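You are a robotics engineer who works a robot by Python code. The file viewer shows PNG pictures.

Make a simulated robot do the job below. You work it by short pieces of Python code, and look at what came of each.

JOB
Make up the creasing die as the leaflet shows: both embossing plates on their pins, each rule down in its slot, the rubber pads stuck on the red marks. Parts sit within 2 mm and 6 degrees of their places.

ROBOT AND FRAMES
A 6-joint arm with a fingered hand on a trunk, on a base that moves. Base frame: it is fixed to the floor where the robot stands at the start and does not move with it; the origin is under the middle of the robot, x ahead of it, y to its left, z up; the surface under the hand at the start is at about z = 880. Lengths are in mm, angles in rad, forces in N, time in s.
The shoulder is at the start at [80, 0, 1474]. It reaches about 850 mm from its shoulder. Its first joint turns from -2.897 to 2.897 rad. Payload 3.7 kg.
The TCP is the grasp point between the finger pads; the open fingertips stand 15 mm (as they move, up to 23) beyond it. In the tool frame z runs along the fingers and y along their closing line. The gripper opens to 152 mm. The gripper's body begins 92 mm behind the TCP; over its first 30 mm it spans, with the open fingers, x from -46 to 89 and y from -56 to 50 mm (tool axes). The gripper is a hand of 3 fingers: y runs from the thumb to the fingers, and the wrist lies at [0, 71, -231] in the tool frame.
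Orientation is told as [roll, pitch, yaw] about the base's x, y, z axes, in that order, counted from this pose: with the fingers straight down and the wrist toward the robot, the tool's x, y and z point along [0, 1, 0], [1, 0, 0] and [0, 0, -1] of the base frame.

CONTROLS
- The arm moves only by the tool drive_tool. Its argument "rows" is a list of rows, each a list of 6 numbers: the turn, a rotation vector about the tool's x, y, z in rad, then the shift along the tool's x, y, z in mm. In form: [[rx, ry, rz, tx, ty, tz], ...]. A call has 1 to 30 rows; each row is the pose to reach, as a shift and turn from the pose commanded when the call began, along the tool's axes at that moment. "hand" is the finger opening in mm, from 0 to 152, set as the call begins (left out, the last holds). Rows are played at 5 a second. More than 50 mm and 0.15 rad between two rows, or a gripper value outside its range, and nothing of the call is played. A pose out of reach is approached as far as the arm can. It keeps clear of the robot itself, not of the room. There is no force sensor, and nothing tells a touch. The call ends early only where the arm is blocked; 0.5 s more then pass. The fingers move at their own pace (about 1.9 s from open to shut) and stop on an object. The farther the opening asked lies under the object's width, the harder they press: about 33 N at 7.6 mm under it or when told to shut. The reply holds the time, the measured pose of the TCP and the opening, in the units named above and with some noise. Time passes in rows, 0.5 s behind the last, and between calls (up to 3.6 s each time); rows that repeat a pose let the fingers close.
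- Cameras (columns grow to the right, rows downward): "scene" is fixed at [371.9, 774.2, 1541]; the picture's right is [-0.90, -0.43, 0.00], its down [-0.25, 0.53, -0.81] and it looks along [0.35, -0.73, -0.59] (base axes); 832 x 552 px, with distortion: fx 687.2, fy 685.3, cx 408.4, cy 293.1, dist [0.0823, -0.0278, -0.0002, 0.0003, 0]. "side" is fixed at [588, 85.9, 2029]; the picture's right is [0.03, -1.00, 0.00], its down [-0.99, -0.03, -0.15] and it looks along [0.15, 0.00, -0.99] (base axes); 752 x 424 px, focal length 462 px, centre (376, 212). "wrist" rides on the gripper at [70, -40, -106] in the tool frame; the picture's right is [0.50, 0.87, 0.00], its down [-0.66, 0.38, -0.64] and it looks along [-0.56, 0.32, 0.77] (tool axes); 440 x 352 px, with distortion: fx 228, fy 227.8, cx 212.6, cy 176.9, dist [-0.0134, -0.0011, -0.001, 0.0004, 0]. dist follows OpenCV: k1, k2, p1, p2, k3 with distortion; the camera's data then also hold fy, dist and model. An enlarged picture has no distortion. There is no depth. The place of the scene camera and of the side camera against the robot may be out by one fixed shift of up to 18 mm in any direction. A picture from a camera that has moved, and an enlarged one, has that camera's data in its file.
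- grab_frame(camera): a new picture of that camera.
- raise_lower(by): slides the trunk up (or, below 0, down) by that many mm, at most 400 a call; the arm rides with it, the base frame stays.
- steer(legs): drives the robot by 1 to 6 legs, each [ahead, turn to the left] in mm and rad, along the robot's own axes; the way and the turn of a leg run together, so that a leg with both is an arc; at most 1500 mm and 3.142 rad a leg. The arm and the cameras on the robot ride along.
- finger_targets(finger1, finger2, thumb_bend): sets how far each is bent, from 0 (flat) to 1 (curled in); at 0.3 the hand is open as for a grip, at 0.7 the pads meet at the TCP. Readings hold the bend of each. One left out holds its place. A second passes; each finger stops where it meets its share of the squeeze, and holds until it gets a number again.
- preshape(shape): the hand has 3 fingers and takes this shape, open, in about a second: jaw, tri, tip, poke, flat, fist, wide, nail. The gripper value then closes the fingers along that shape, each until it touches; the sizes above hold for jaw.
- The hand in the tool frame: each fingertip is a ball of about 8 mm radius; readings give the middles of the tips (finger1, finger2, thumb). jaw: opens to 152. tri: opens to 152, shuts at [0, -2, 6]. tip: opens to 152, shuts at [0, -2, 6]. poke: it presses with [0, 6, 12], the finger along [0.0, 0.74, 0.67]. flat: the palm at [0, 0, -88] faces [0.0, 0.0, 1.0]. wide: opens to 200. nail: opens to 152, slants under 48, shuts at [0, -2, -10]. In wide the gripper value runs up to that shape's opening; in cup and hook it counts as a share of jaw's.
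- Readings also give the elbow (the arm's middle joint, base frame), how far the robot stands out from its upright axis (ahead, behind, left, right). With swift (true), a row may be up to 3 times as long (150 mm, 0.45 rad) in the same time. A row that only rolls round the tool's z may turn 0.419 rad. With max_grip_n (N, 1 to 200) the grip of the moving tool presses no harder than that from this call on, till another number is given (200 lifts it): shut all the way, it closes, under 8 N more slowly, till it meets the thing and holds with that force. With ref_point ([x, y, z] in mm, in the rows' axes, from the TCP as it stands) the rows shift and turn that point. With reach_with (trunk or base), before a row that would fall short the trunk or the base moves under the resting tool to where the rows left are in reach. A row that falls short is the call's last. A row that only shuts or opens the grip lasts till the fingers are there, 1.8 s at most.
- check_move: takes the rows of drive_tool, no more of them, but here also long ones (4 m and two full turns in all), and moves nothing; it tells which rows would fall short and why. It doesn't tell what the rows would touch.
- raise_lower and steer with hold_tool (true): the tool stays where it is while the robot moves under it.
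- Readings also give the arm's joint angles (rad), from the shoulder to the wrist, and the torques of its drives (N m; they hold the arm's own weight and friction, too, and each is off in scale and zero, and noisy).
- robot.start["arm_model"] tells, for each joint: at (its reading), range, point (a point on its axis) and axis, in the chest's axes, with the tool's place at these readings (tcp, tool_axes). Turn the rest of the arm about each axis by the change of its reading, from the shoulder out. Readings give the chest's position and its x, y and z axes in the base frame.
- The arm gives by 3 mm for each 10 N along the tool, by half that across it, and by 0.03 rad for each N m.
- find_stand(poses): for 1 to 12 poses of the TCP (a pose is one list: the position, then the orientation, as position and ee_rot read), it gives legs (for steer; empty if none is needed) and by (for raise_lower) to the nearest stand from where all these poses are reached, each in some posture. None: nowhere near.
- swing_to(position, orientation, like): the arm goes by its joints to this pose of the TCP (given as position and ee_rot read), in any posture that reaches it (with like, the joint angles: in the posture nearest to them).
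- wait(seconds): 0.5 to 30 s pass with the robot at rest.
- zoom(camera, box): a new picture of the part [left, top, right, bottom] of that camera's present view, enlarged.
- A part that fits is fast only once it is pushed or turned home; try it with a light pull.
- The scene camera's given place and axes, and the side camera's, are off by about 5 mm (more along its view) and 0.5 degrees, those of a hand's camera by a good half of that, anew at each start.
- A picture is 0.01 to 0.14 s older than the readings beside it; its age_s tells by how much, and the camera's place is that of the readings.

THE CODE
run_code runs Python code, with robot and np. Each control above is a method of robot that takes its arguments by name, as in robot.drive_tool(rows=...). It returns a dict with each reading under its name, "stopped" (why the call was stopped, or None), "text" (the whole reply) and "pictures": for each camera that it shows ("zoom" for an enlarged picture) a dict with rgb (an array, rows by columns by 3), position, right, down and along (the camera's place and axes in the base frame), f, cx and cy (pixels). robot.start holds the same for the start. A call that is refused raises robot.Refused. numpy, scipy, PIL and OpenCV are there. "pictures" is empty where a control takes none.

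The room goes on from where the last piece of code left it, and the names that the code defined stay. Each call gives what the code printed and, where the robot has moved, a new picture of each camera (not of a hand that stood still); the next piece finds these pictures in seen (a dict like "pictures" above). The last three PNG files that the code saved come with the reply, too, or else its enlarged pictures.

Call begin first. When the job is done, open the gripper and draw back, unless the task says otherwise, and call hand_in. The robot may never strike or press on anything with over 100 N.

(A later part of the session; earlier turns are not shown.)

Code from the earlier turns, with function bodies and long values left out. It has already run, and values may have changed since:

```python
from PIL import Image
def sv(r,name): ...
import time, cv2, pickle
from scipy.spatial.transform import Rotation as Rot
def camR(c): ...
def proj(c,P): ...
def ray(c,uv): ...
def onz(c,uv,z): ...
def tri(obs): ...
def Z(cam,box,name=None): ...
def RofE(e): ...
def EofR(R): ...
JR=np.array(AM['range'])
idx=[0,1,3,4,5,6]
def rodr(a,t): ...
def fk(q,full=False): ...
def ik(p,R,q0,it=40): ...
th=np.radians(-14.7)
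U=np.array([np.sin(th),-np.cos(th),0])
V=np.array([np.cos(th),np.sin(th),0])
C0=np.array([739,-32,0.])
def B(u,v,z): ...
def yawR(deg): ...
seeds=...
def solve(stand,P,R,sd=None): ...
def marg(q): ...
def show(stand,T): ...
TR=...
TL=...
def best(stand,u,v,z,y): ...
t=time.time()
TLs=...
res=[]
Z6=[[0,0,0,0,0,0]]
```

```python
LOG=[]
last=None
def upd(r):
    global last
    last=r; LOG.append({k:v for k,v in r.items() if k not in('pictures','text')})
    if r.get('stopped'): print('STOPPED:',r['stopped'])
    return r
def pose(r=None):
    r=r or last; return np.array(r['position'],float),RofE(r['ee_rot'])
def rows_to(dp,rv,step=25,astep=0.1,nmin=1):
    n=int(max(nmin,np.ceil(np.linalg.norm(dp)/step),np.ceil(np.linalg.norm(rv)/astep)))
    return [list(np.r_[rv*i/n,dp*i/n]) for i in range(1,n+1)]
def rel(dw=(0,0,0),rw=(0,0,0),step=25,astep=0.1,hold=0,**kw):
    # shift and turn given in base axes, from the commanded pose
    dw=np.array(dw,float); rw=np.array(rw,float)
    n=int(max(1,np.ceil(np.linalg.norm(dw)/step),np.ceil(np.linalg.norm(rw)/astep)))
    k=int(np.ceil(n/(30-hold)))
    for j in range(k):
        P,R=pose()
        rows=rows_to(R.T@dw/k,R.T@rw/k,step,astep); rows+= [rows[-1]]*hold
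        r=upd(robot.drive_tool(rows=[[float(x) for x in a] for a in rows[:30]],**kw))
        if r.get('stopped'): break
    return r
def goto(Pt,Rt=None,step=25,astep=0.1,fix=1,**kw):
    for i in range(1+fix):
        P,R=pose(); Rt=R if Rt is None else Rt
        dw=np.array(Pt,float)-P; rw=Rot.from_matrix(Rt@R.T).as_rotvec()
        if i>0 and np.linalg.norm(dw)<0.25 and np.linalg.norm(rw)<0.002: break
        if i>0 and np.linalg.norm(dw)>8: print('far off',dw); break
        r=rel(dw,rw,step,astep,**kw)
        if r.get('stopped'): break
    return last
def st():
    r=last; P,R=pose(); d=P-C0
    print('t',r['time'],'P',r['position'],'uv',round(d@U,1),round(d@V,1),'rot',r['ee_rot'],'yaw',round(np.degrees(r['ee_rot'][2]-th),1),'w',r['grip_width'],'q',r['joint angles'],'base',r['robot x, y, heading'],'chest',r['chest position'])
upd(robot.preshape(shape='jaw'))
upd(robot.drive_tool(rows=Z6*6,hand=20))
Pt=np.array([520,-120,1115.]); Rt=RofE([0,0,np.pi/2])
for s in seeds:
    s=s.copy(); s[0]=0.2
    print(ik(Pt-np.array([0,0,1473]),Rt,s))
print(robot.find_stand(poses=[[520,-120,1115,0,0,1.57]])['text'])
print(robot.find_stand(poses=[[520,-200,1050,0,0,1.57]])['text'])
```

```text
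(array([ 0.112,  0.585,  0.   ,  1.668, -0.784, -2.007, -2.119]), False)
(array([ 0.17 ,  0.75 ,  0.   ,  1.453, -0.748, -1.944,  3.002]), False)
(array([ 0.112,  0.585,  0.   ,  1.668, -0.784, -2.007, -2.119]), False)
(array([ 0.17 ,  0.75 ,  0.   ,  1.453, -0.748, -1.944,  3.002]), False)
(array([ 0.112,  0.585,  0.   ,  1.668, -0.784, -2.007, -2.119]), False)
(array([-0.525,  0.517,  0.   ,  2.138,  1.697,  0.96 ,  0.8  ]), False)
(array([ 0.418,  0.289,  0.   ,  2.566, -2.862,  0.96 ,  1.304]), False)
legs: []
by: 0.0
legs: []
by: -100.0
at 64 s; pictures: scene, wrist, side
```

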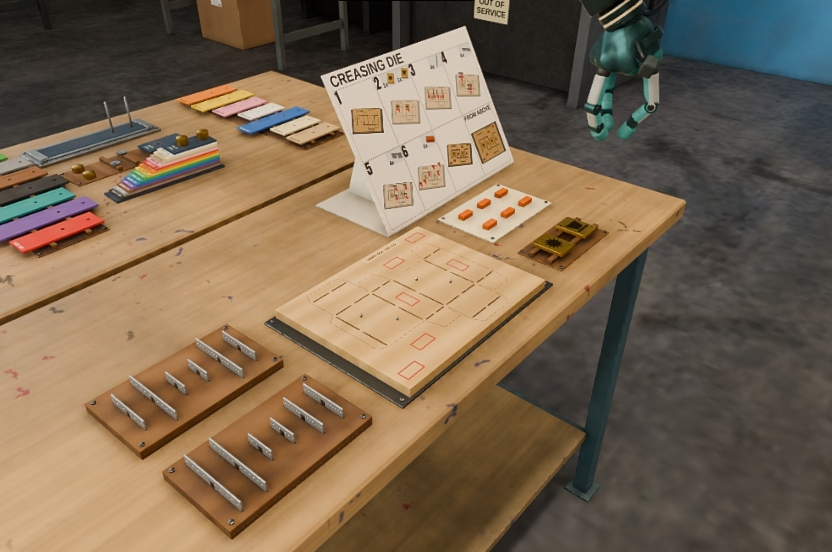

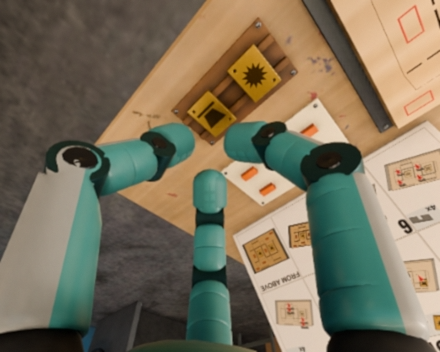

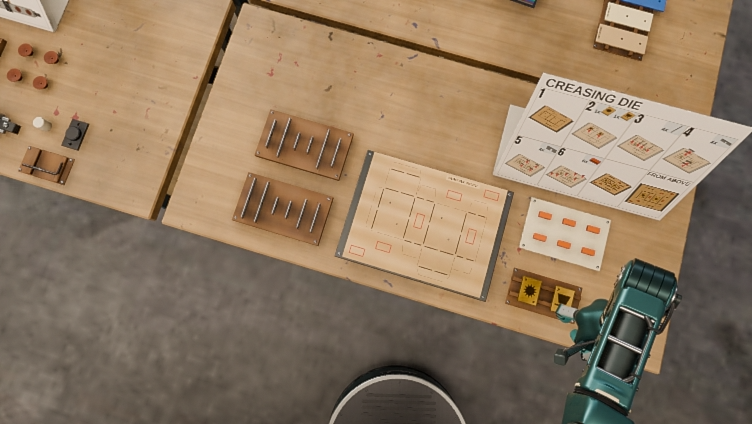

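```python
SZ={'scene':(832,552),'side':(752,424),'wrist':(440,352)}
def mosaic(cam,x0,y0,x1,y1,s=6):
    W,H=SZ[cam]; w,h=W/s,H/s
    nx=int(np.ceil((x1-x0-w)/(w-4)))+1; ny=int(np.ceil((y1-y0-h)/(h-4)))+1
    tiles=[]
    for j in range(ny):
        for i in range(nx):
            a=x0+(x1-x0-w)*i/max(1,nx-1); b=y0+(y1-y0-h)*j/max(1,ny-1)
            tiles.append(Z(cam,[a,b,a+w,b+h]))
    t0=tiles[0]; f=t0['f']
    MW=int((x1-x0)*s); MH=int((y1-y0)*s)
    acc=np.zeros((MH,MW,3),np.float32); wt=np.zeros((MH,MW),np.float32)
    for t in tiles:
        k=f/t['f']; A=np.array([[k,0,(t0['cx']-.5)-k*(t['cx']-.5)],[0,k,(t0['cy']-.5)-k*(t['cy']-.5)]])
        m=np.zeros(t['rgb'].shape[:2],np.float32); m[2:-2,2:-2]=1
        mm=cv2.warpAffine(m,A,(MW,MH)); acc+=cv2.warpAffine(t['rgb'].astype(np.float32),A,(MW,MH),flags=cv2.INTER_CUBIC)*mm[...,None]; wt+=mm
    c={k:v for k,v in t0.items()}; c['rgb']=np.clip(acc/np.maximum(wt,1e-3)[...,None],0,255).astype(np.uint8); c['cx']-=.5; c['cy']-=.5
    return c,tiles
t=time.time()
MS,ts1=mosaic('side',222,100,632,330); MC,ts2=mosaic('scene',75,175,620,545)
print(time.time()-t,len(ts1),len(ts2),set((x['f'],x['rgb'].shape) for x in ts1+ts2))
pickle.dump((MS,MC),open('ref.pkl','wb'))
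Image.fromarray(MS['rgb']).save('ms.png'); Image.fromarray(MC['rgb']).save('mc.png')
```

```text
49.481884241104126 16 25 {(4143.9, (550, 832, 3)), (4102.2, (550, 832, 3)), (4117.3, (550, 832, 3)), (4124.9, (550, 832, 3)), (4132.5, (550, 832, 3)), (4150.5, (550, 832, 3)), (4121.0, (550, 832, 3)), (2773.2, (424, 752, 3)), (4113.5, (550, 832, 3)), (4106.0, (550, 832, 3)), (4128.6, (550, 832, 3)), (4109.8, (550, 832, 3)), (4140.1, (550, 832, 3)), (4153.0, (550, 832, 3))}
at 64 s; pictures: none, as the robot has not moved
```

View /workdir/runs/start0/ms.png

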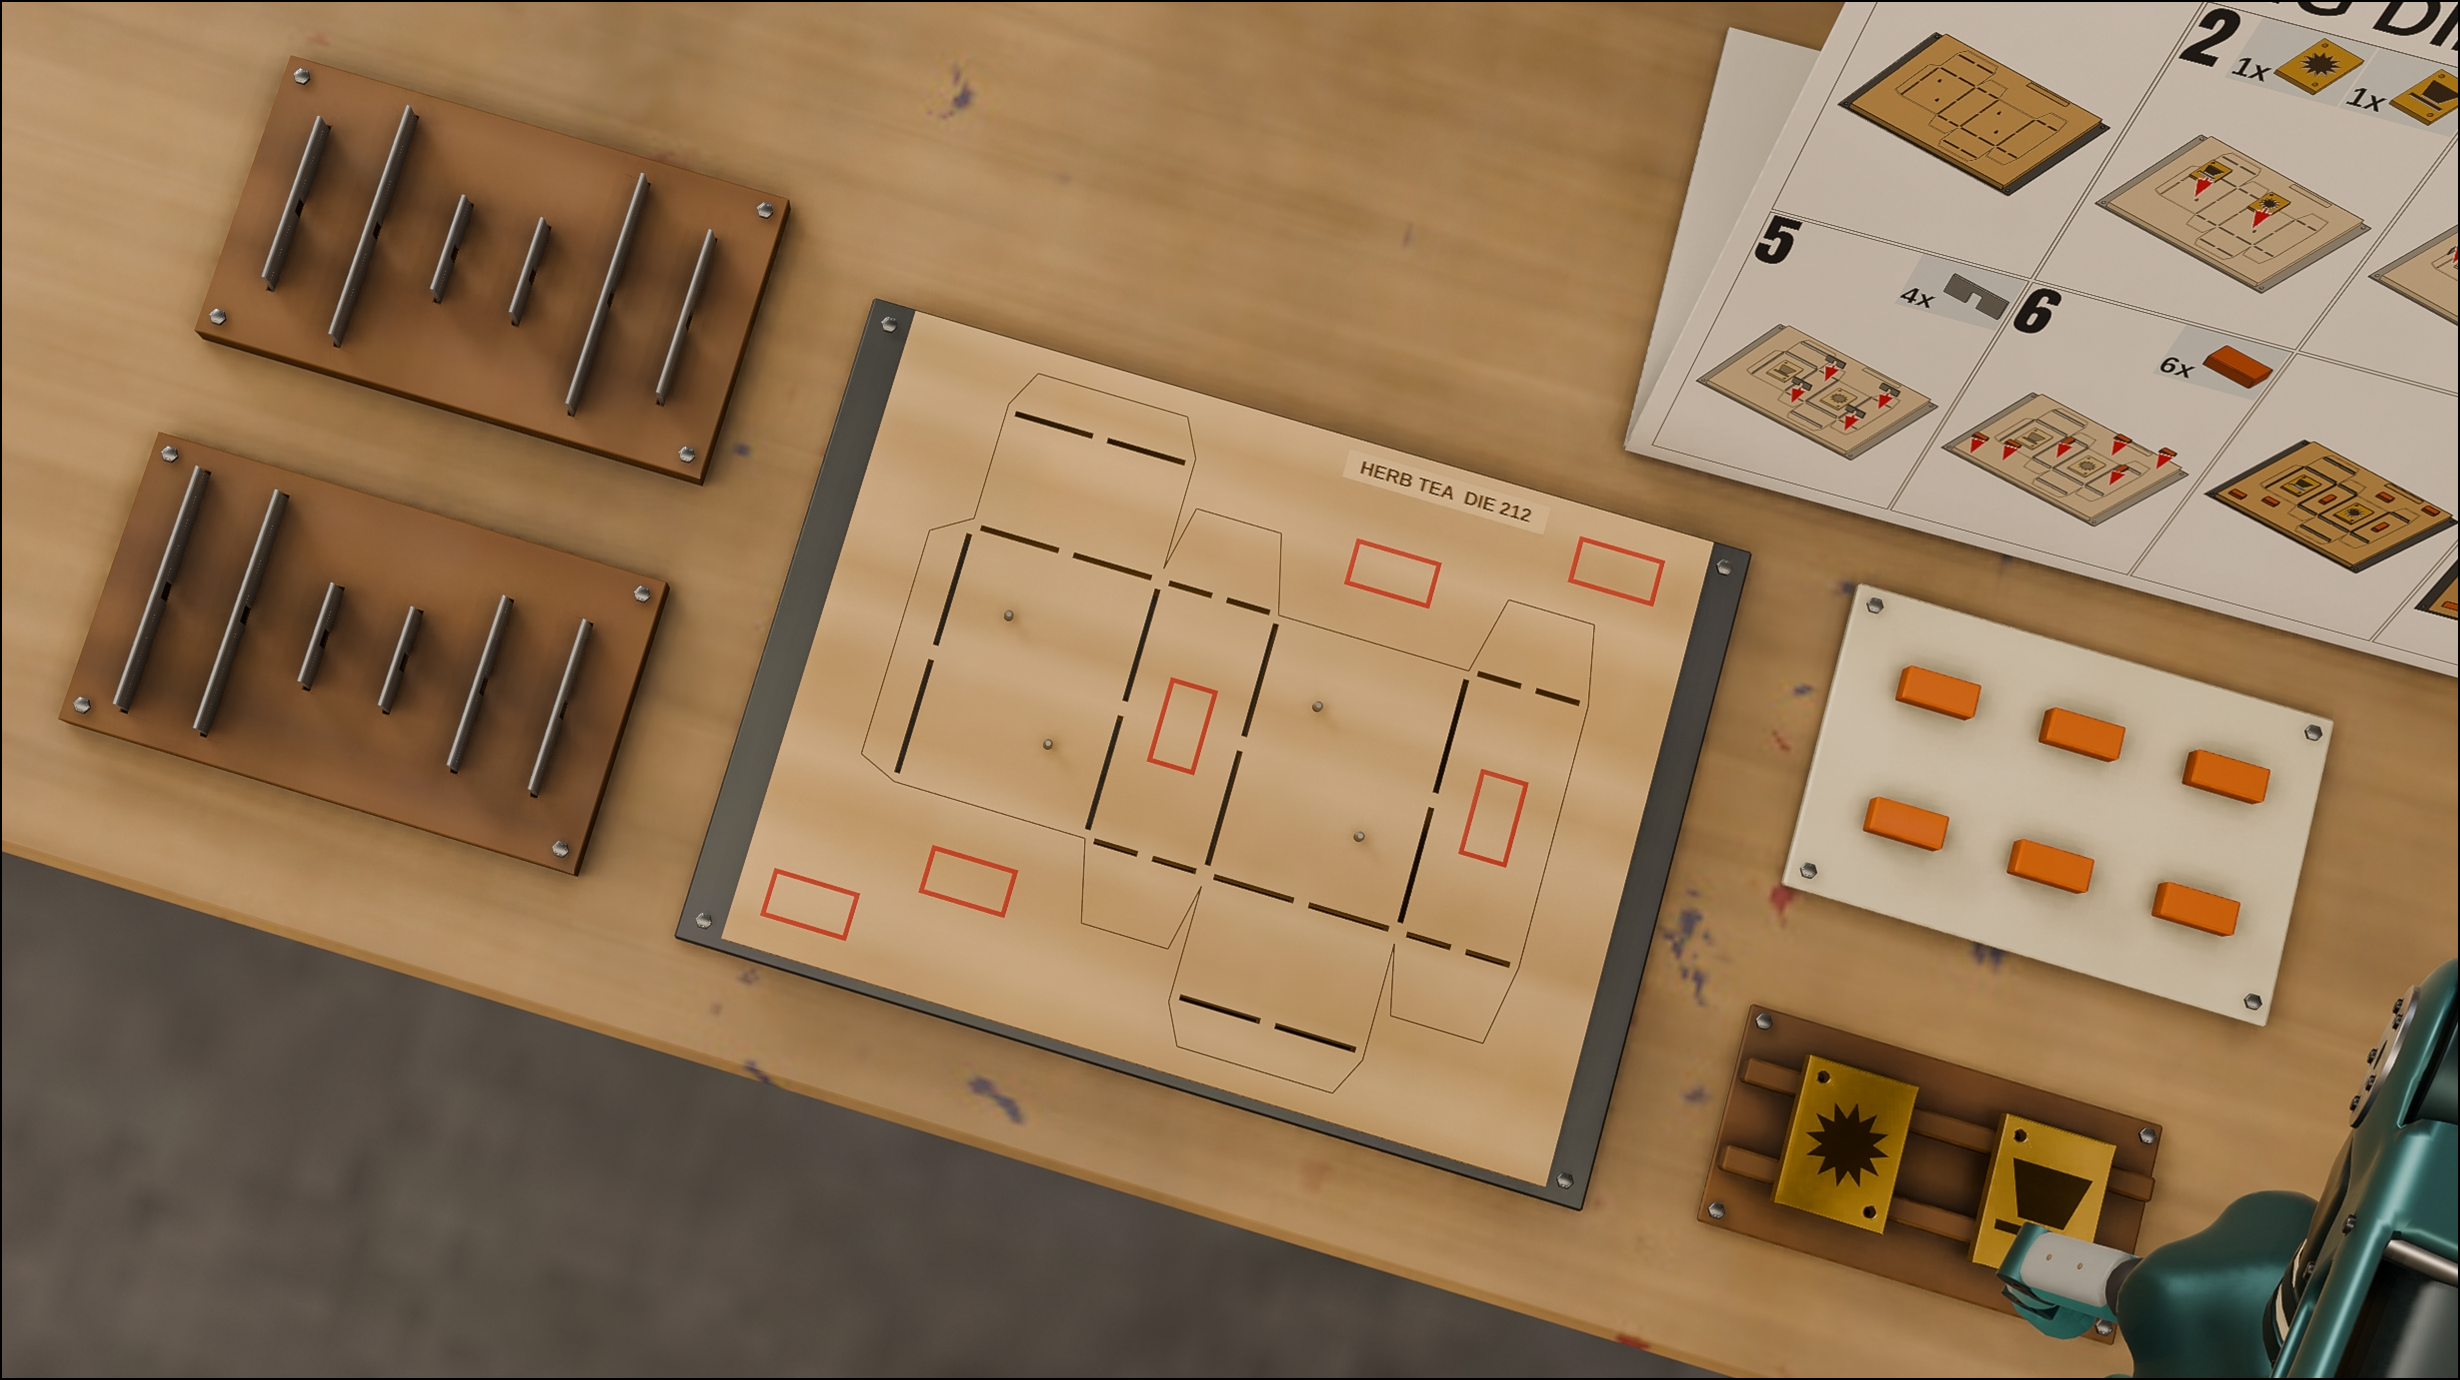

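View /workdir/runs/start0/mc.png

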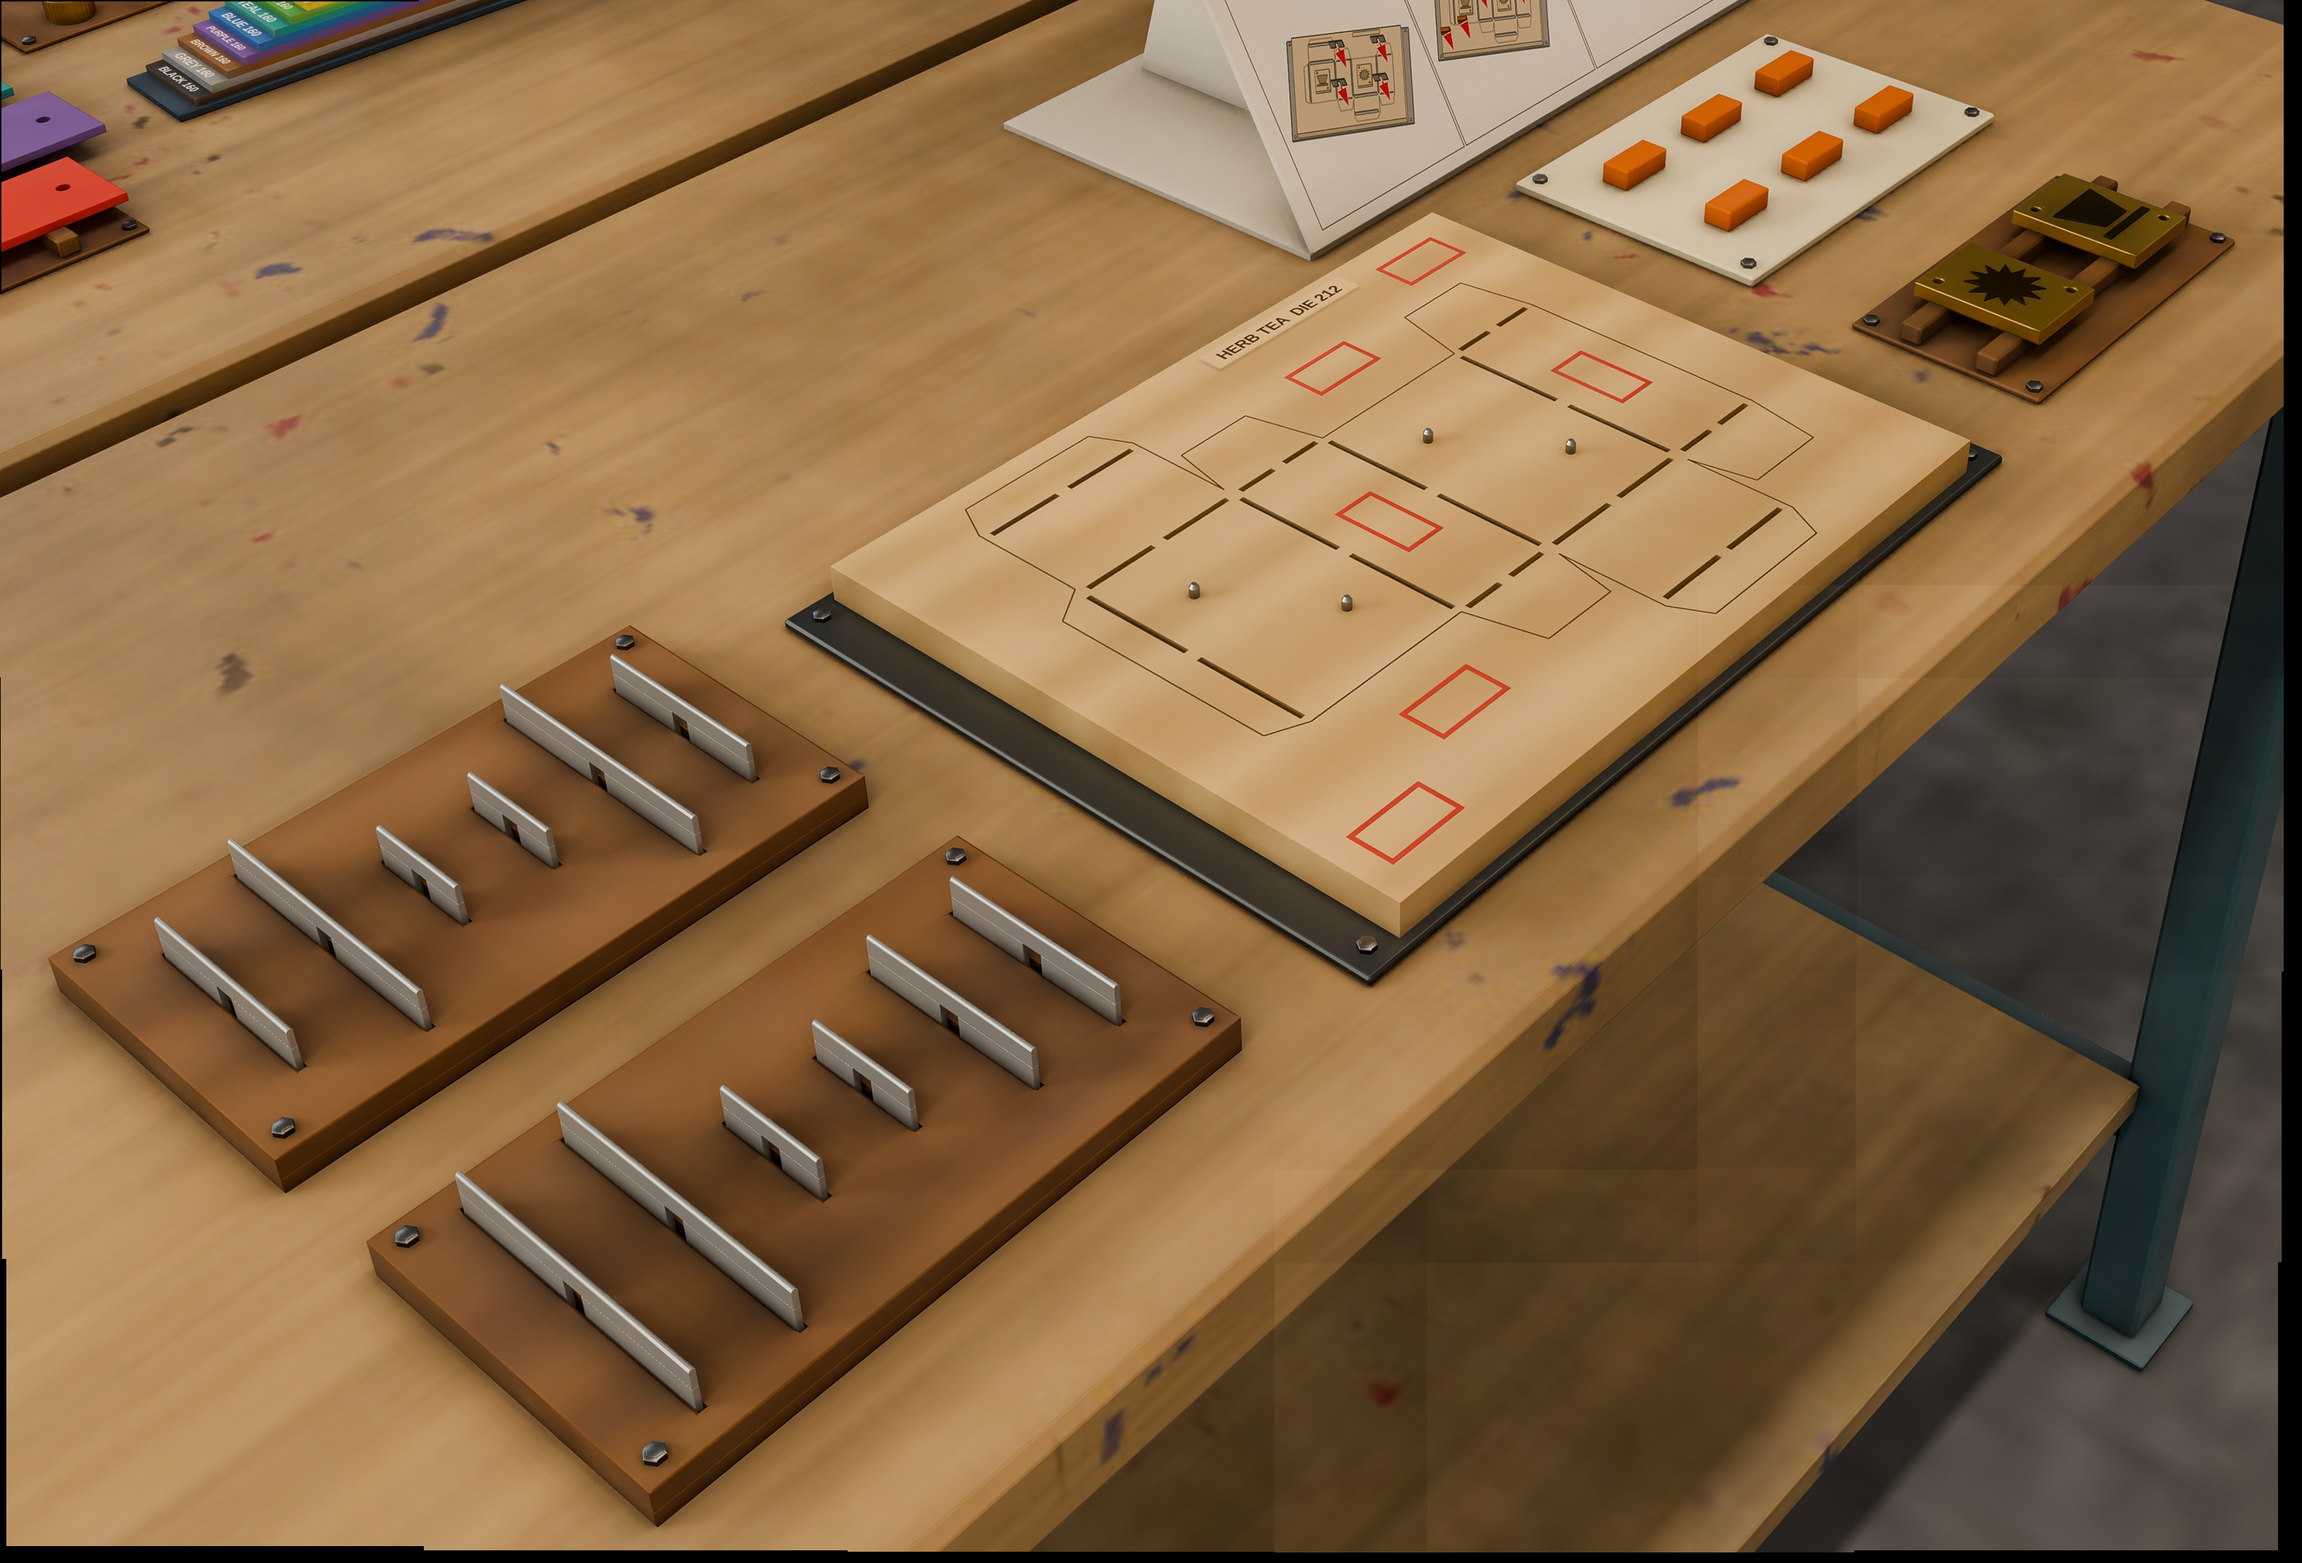

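```python
Pt=np.array([480,-150,1060.]); e=[0,0,2.0]
q,ok=ik(Pt-np.array([0,0,1473]),RofE(e),np.array([0.2,0.6,0,1.6,-0.7,-1.8,-2.3])); print(q,ok)
if ok:
    upd(robot.swing_to(position=Pt.tolist(),orientation=e,like=q.tolist())); st(); print(last['stands out'])
def wrap(a): return (a+np.pi)%(2*np.pi)-np.pi
def legs_to(u,v,hd=0,back=False):
    x,y,h=last['robot x, y, heading']; T=B(u,v,0); d=np.array([T[0]-x,T[1]-y]); a=np.arctan2(d[1],d[0]); L=np.linalg.norm(d)
    if back: a=wrap(a+np.pi); L=-L
    return [[0,float(wrap(a-h))],[float(L),0],[0,float(wrap(th+np.radians(hd)-a))]]
print(legs_to(-150,-500))
```

```text
[ 0.228  0.346  0.     1.858 -0.54  -1.708 -2.441] True
t 67.8 P [478.6, -149.5, 1059.8] uv 179.7 -222.1 rot [-0.001, -0.001, 1.998] yaw 129.2 w 21.2 q [0.229, 0.344, 0.0, 1.859, -0.539, -1.705, -2.438] base [1.1, -0.2, 0.004] chest [-0.3, 0.7, 1473.0]
[532.0, 268.0, 304.0, 304.0]
[[0, 0.6837551442484768], [378.3357429851695, 0], [0, -0.9443185442916433]]
at 68 s; pictures: scene, wrist, side
```

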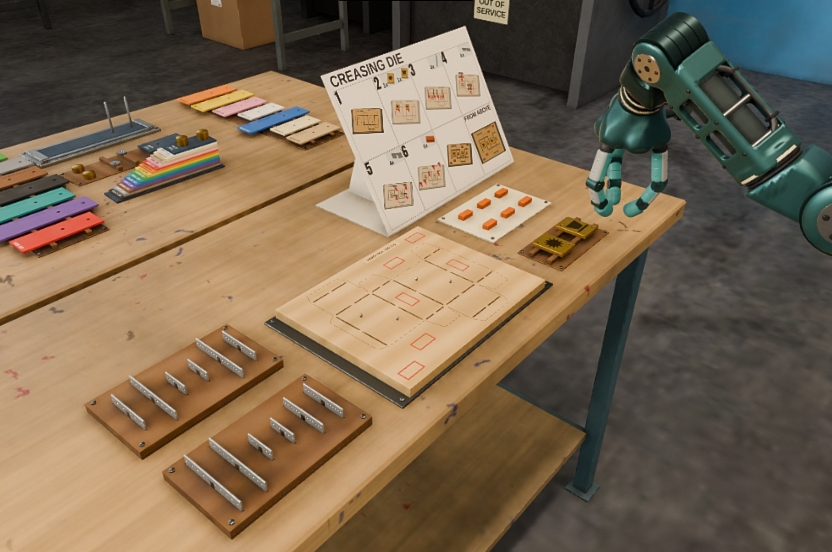

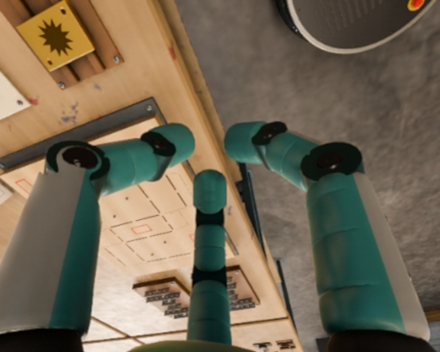

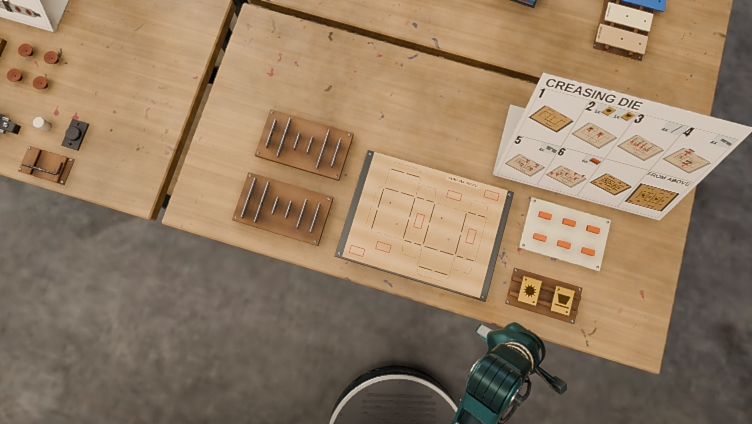

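```python
def fixc(p):
    c=dict(p); c['cx']=p['cx']-.5; c['cy']=p['cy']-.5; return c
PLS=fixc(Z('side',[485,260,610,330.5],'a.png'))
upd(robot.steer(legs=legs_to(-150,-505))); st(); print(last['text'])
```

```text
t 74.5 P [715.3, -36.6, 1058.6] uv 10.5 -21.8 rot [0.0, 0.002, 1.738] yaw 114.3 w 21.2 q [0.227, 0.346, 0.0, 1.855, -0.541, -1.707, -2.436] base [288.7, 228.5, -0.257] chest [290.8, 231.2, 1474.0]
time: 74.5
position: [715.3, -36.6, 1058.6]
ee_rot: [0.0, 0.002, 1.738]
grip_width: 21.2
shape: jaw
bend: [0.65, 0.65, 0.64]
fingertips: [[16.4, 8.8, 6.3], [-14.5, 9.5, 5.6], [-1.1, -17.6, 5.5]]
joint angles: [0.227, 0.346, 0.0, 1.855, -0.541, -1.707, -2.436]
joint torques: [-1.21, 8.2, -0.01, 4.79, -0.56, 0.69, -0.28]
elbow: [499.1, 140.2, 1165.3]
trunk travel left (down, up): [-834.0, 6.0]
robot x, y, heading: [288.7, 228.5, -0.257]
stands out: [532.0, 268.0, 304.0, 304.0]
chest position: [290.8, 231.2, 1474.0]
chest axes: [[0.9664, -0.257, -0.0001], [0.257, 0.9664, -0.0002], [0.0001, 0.0002, 1.0]]
at 74 s; pictures: scene, wrist, side, a.png
```

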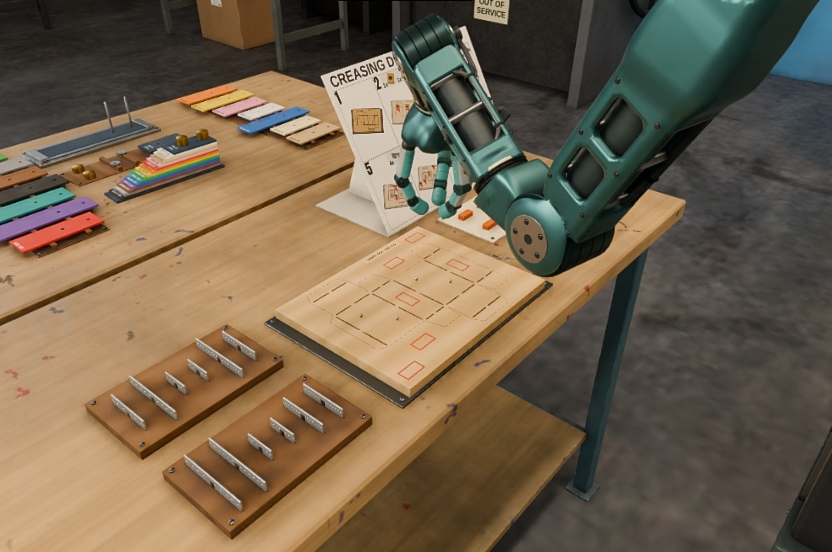

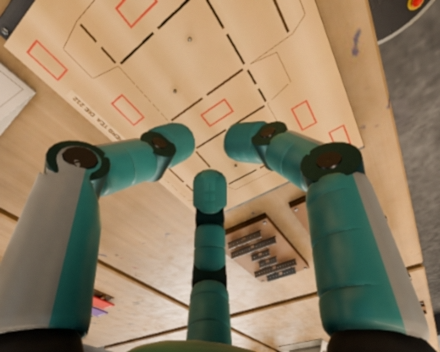

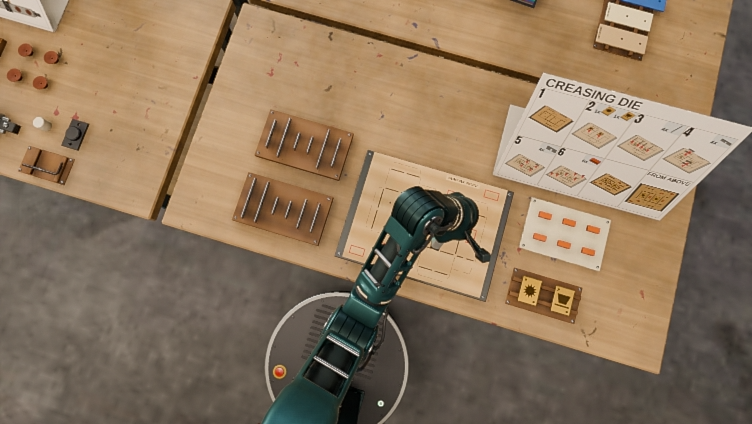

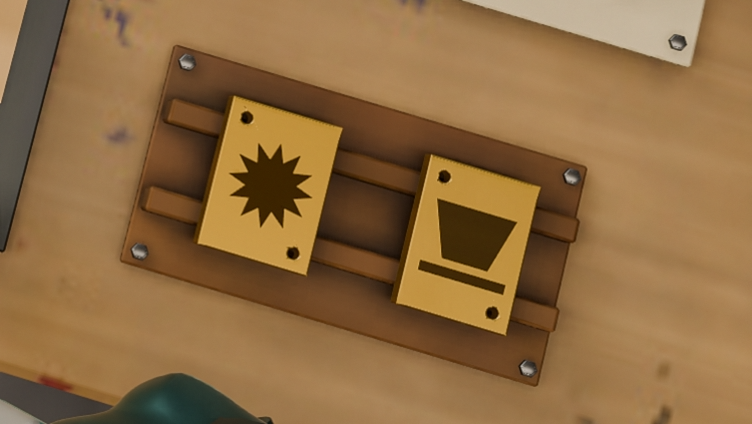

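```python
def reach(P,R,q0=None,dz=0):
    Rc=np.array(last['chest axes']); 
    h=last['robot x, y, heading'][2]; Rb=Rot.from_euler('z',h).as_matrix()
    o=np.array(last['chest position'])+[0,0,dz]
    q,ok=ik(Rb.T@(np.array(P)-o),Rb.T@R,np.array(last['joint angles']) if q0 is None else q0)
    return q,ok,(round(marg(q),2) if ok else -1)
def tilt(R,du=0,dv=0): return Rot.from_rotvec(np.radians(du)*U+np.radians(dv)*V).as_matrix()@R
CP=[(B(10,-20,1010),yawR(114)),(B(-20,0,960),yawR(90)),(B(60,0,960),yawR(90)),(B(60,-60,1000),yawR(75)),(B(40,-30,970),yawR(150)),(B(30,0,980),yawR(178)),
    (B(-20,-20,980),tilt(yawR(130),du=15)),(B(20,-20,980),tilt(yawR(130),du=-12)),(B(0,0,980),tilt(yawR(130),dv=15)),(B(30,-20,980),tilt(yawR(130),dv=-15)),(B(-60,40,950),yawR(130))]
for P,R in CP: print(reach(P,R))
```

```text
(array([ 0.228,  0.29 ,  0.   ,  1.736, -0.538, -1.56 , -2.343]), True, np.float64(0.45))
(array([ 0.119,  0.383,  0.   ,  1.396, -0.695, -1.655, -1.796]), True, np.float64(0.35))
(array([ 0.3  ,  0.437,  0.   ,  1.308, -0.662, -1.516, -1.912]), True, np.float64(0.49))
(array([ 0.337,  0.337,  0.   ,  1.624, -0.723, -1.82 , -1.883]), True, np.float64(0.19))
(array([ 0.416,  0.198,  0.   ,  1.713, -0.073, -1.217, -3.002]), False, -1)
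(array([ 0.45 ,  0.323,  0.   ,  1.6  ,  0.274, -1.279, -3.002]), False, -1)
(array([ 0.221,  0.033,  0.   ,  1.888, -0.398, -1.124, -2.393]), True, np.float64(0.61))
(array([ 0.258,  0.375,  0.   ,  1.502, -0.428, -1.477, -2.632]), True, np.float64(0.37))
(array([ 0.376,  0.333,  0.   ,  1.576, -0.108, -1.399, -2.595]), True, np.float64(0.41))
(array([ 0.164,  0.191,  0.   ,  1.676, -0.681, -1.249, -2.488]), True, np.float64(0.51))
(array([ 0.064,  0.357,  0.   ,  1.4  , -0.508, -1.272, -2.303]), True, np.float64(0.7))
at 74 s; pictures: none, as the robot has not moved
```

```python
CP=[CP[i] for i in (0,1,2,3)]+[(B(40,-30,970),yawR(135))]+CP[6:]
CAL=[]
def wshot(boxes=([0,0,440,352],[110,0,330,176])):
    out=[fixc(Z('wrist',b)) for b in boxes]; return out
upd(robot.drive_tool(rows=Z6*6,hand=120))
for P,R in CP:
    goto(P,R,fix=0); upd(robot.wait(seconds=0.5))
    Pm,Rm=pose(); print(Pm-P,Rot.from_matrix(Rm@R.T).as_rotvec(),last['chest position'])
    CAL.append((Pm,Rm,wshot(),last['joint angles']))
Image.fromarray(np.vstack([np.hstack([CAL[i*5+j][2][0]['rgb'] for j in range(5)]) for i in range(2)])).save('a.png')
print({k:v for k,v in CAL[0][2][0].items() if k!='rgb'},CAL[0][2][1]['rgb'].shape)
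```

```text
[ 0.483 -0.602  0.6  ] [-0.002 -0.     0.005] [290.7, 230.8, 1474.0]
[0.025 2.255 1.7  ] [ 0.     0.    -0.008] [290.8, 230.9, 1474.0]
[ 1.325 -1.664 -0.6  ] [ 0.003 -0.001  0.001] [288.8, 230.6, 1473.6]
[-2.338 -0.789  0.7  ] [-0.001  0.005 -0.   ] [289.1, 229.6, 1473.8]
[ 1.868 -0.222 -0.8  ] [ 0.001 -0.002  0.   ] [289.4, 229.5, 1473.8]
[-0.63  -1.121  1.6  ] [0.001 0.001 0.004] [289.3, 229.7, 1473.8]
[-0.179  4.37  -1.9  ] [ 0.005 -0.001  0.   ] [290.0, 229.7, 1473.6]
[-1.2 -2.3  0.3] [-0.     0.002  0.001] [289.8, 229.9, 1473.6]
[2.558 0.643 0.2  ] [-0.003 -0.008 -0.003] [289.9, 229.9, 1473.6]
[-2.316 -1.186 -0.5  ] [ 0.001  0.    -0.002] [290.3, 229.8, 1473.6]
{'position': array([ 655.3,  -87.1, 1116.7]), 'right': array([-0.637,  0.771,  0.002]), 'down': array([0.589, 0.486, 0.646]), 'along': array([ 0.497,  0.412, -0.764]), 'f': 221.4, 'cx': 212.3, 'cy': 175.0, 'age_s': 0.111} (351, 440, 3)
at 96 s; pictures: scene, wrist, side
```

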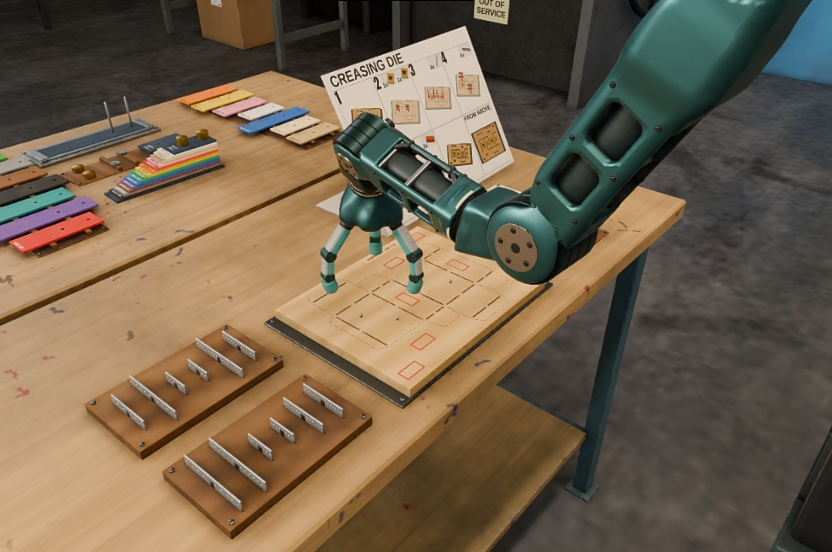

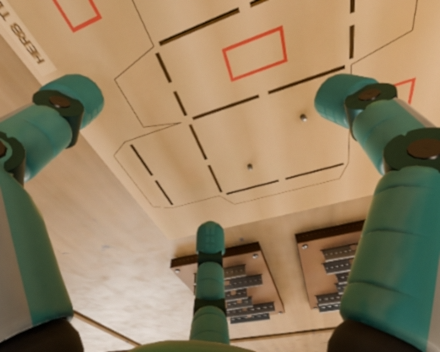

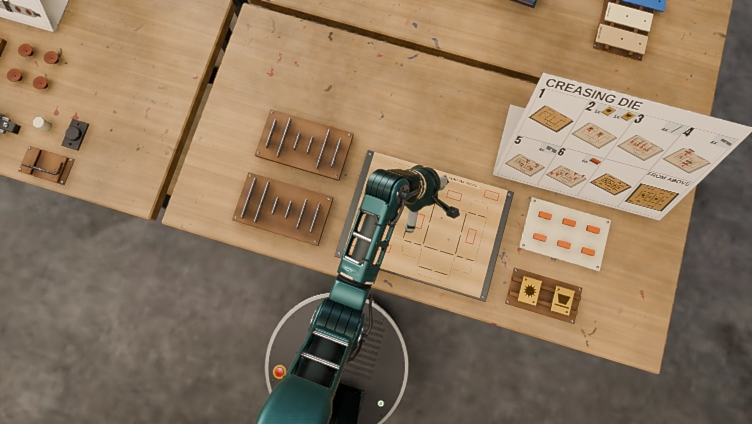

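```python
def ortho(c,u0,u1,v0,v1,z,res=0.25,interp=cv2.INTER_LINEAR):
    us=np.arange(u0,u1,res); vs=np.arange(v1,v0,-res); uu,vv=np.meshgrid(us,vs)
    P=C0+uu.reshape(-1,1)*U+vv.reshape(-1,1)*V+np.array([0,0,z])
    px=proj(c,P).reshape(len(vs),len(us),2).astype(np.float32)
    dep=((P-c['position'])@camR(c)[2]).reshape(len(vs),len(us)); px[dep<5]=-100
    return cv2.remap(c['rgb'],px[...,0],px[...,1],interp,borderValue=(0,0,0))
def savefit(im,name,mx=1200):
    s=min(1,mx/max(im.shape[:2])); 
    if s<1: im=cv2.resize(im,None,fx=s,fy=s,interpolation=cv2.INTER_AREA)
    Image.fromarray(im).save(name)
oa=ortho(MS,-190,190,-150,150,900); ob=ortho(MC,-190,190,-150,150,900); oc=ortho(CAL[0][2][0],-190,190,-150,150,900); od=ortho(CAL[4][2][0],-190,190,-150,150,900)
savefit(np.vstack([np.hstack([oa,ob]),np.hstack([oc,od])]),'a.png'); savefit(oa,'b.png',1520)
```

```text
at 96 s; pictures: a.png, b.png
```

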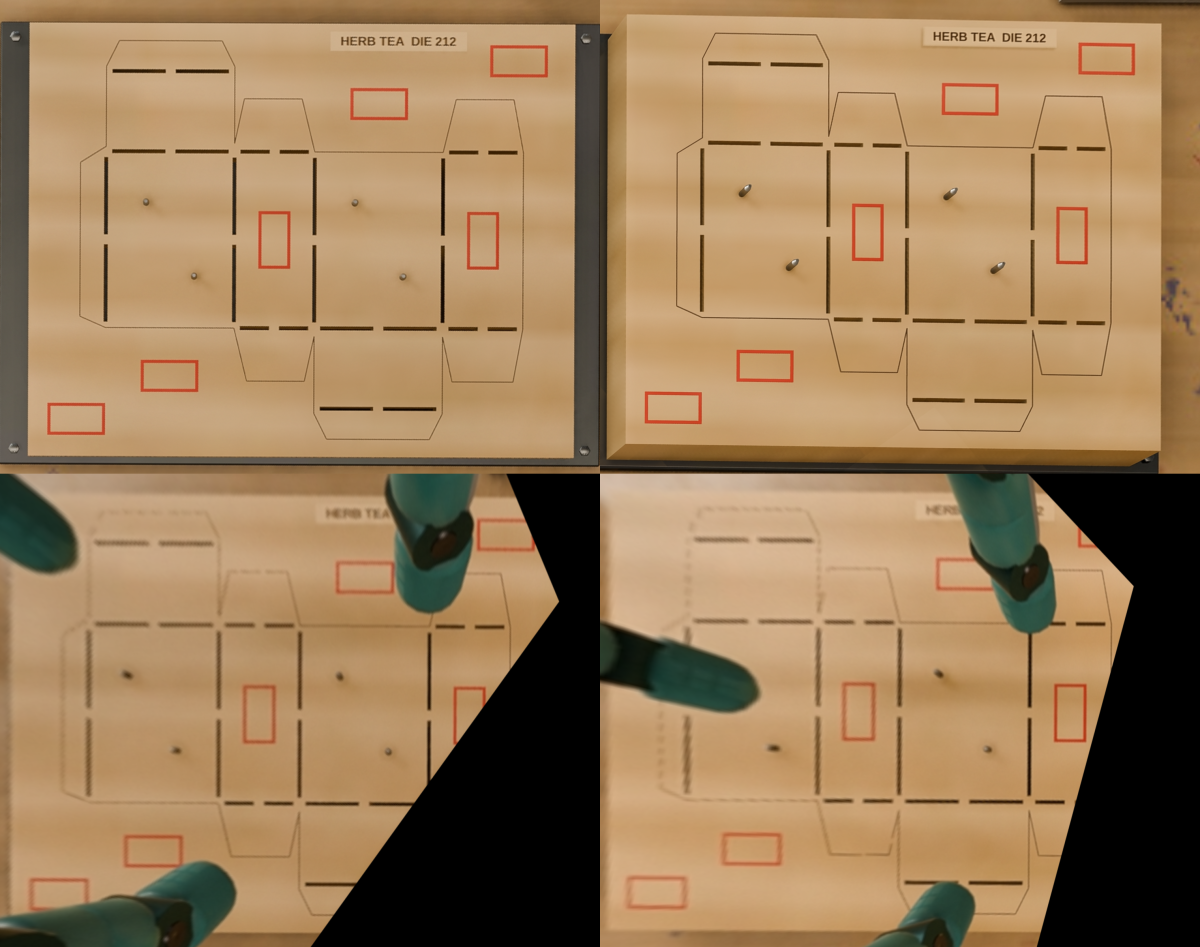

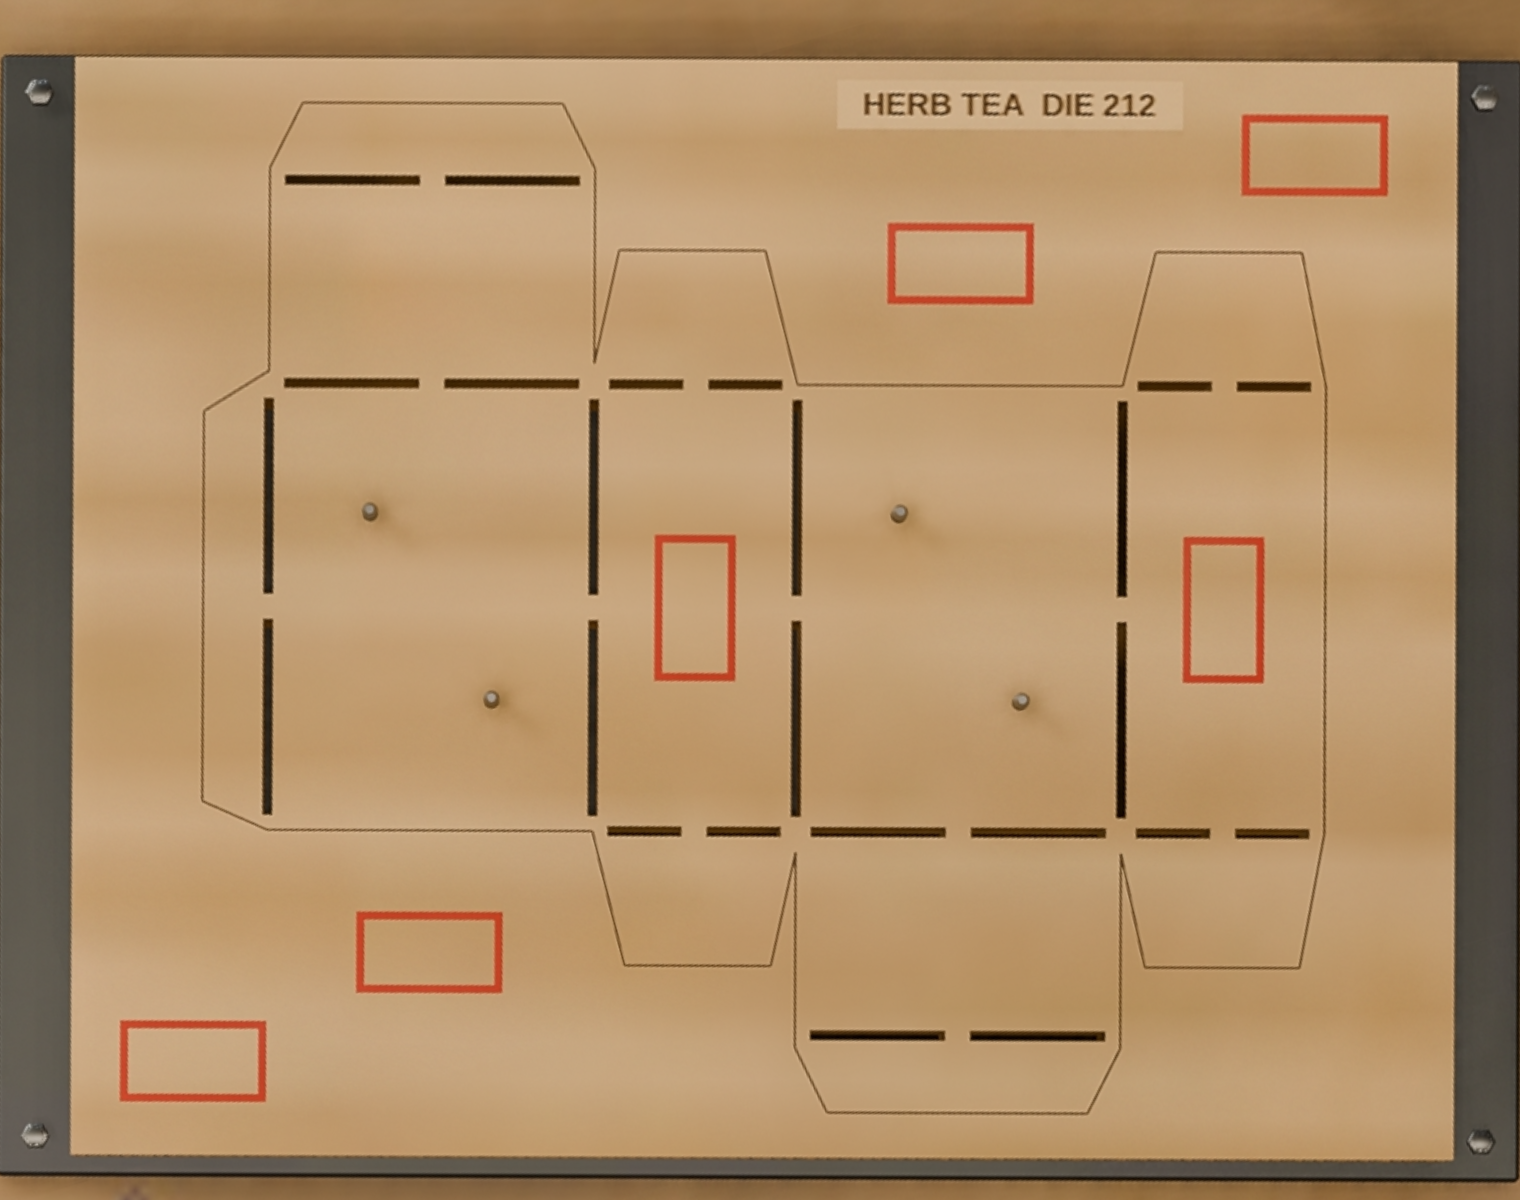

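```python
FP=[(432,181),(432,383),(696,384),(1224,386),(694,831),(958,832),(1222,834),(957,1036),(268,606),(593,607),(796,608),(1122,610),
(275,385),(594,385),(795,388),(1124,388),(1315,386),(593,828),(796,831),(1121,832),(1315,834),(268,820),(282,178),(585,178),(806,1038),(1110,1038)]
for x0,y0,x1,y1 in [(1245,118,1385,192),(891,227,1030,300),(658,538,732,677),(1187,541,1261,679),(360,915,499,989),(124,1024,263,1098)]:
    FP+=[(x0,y0),(x1,y0),(x0,y1),(x1,y1)]
FP=np.array(FP,float); FUV=np.c_[-190+FP[:,0]*.25,150-FP[:,1]*.25]
def feat(im,s=1.0):
    g=im[...,1].astype(np.float32); b=cv2.GaussianBlur(g,(0,0),12)+5
    return cv2.GaussianBlur(g/b,(0,0),s)
def teal(im): 
    f=im.astype(int); return (f[...,1]>f[...,0]-12)|(f.sum(2)==0)
REF=feat(oa)
def subpix(m):
    j,i=np.unravel_index(m.argmax(),m.shape)
    if not(0<i<m.shape[1]-1 and 0<j<m.shape[0]-1): return None
    dx=.5*(m[j,i-1]-m[j,i+1])/(m[j,i-1]-2*m[j,i]+m[j,i+1]); dy=.5*(m[j-1,i]-m[j+1,i])/(m[j-1,i]-2*m[j,i]+m[j+1,i])
    return i+dx,j+dy,m[j,i]
def match(c,z,srch,refim=REF,uvmap=None,thr=0.75,r=26):
    # returns {feature index: pixel in c}
    out={}
    for k,(x,y) in enumerate(FP.astype(int)):
        u,v=FUV[k] if uvmap is None else uvmap[k]
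        h=(r+srch)*.25; o=ortho(c,u-h,u+h+.1,v-h-.1,v+h,z)
        m=cv2.matchTemplate(feat(o),refim[y-r:y+r+1,x-r:x+r+1],cv2.TM_CCOEFF_NORMED); s=subpix(m)
        if s is None or s[2]<thr: continue
        i,j=int(s[0]),int(s[1]); pa=o[j:j+2*r,i:i+2*r].astype(int)
        if ((pa[...,1]>pa[...,0]+8)|(pa.sum(2)==0)).mean()>0.005: continue
        out[k]=proj(c,B(u+(s[0]-srch)*.25,v-(s[1]-srch)*.25,z))[0]
    return out
def ransac(c,ob,z):
    ks=list(ob); 
    if len(ks)<6: return {}
    P=onz(c,[ob[k] for k in ks],z)-C0; H,inl=cv2.findHomography(np.c_[P@U,P@V],FUV[ks],cv2.RANSAC,0.7)
    return {k:ob[k] for k,i in zip(ks,inl.ravel()) if i}
OBS=[]
OBS.append(('side',MS,{k:proj(MS,B(*FUV[k],900))[0] for k in range(len(FP))}))
OBS.append(('scene',MC,ransac(MC,match(MC,900,50),900)))
for i,(Pm,Rm,cs,q) in enumerate(CAL):
    for c in cs: OBS.append((i,c,ransac(c,match(c,906,50),906)))
print([(a,len(o)) for a,c,o in OBS])
```

```text
[('side', 50), ('scene', 50), (0, 33), (0, 19), (1, 26), (1, 12), (2, 32), (2, 11), (3, 39), (3, 18), (4, 37), (4, 10), (5, 30), (5, 14), (6, 34), (6, 13), (7, 29), (7, 17), (8, 38), (8, 10), (9, 17), (9, 10)]
at 96 s; pictures: none, as the robot has not moved
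```

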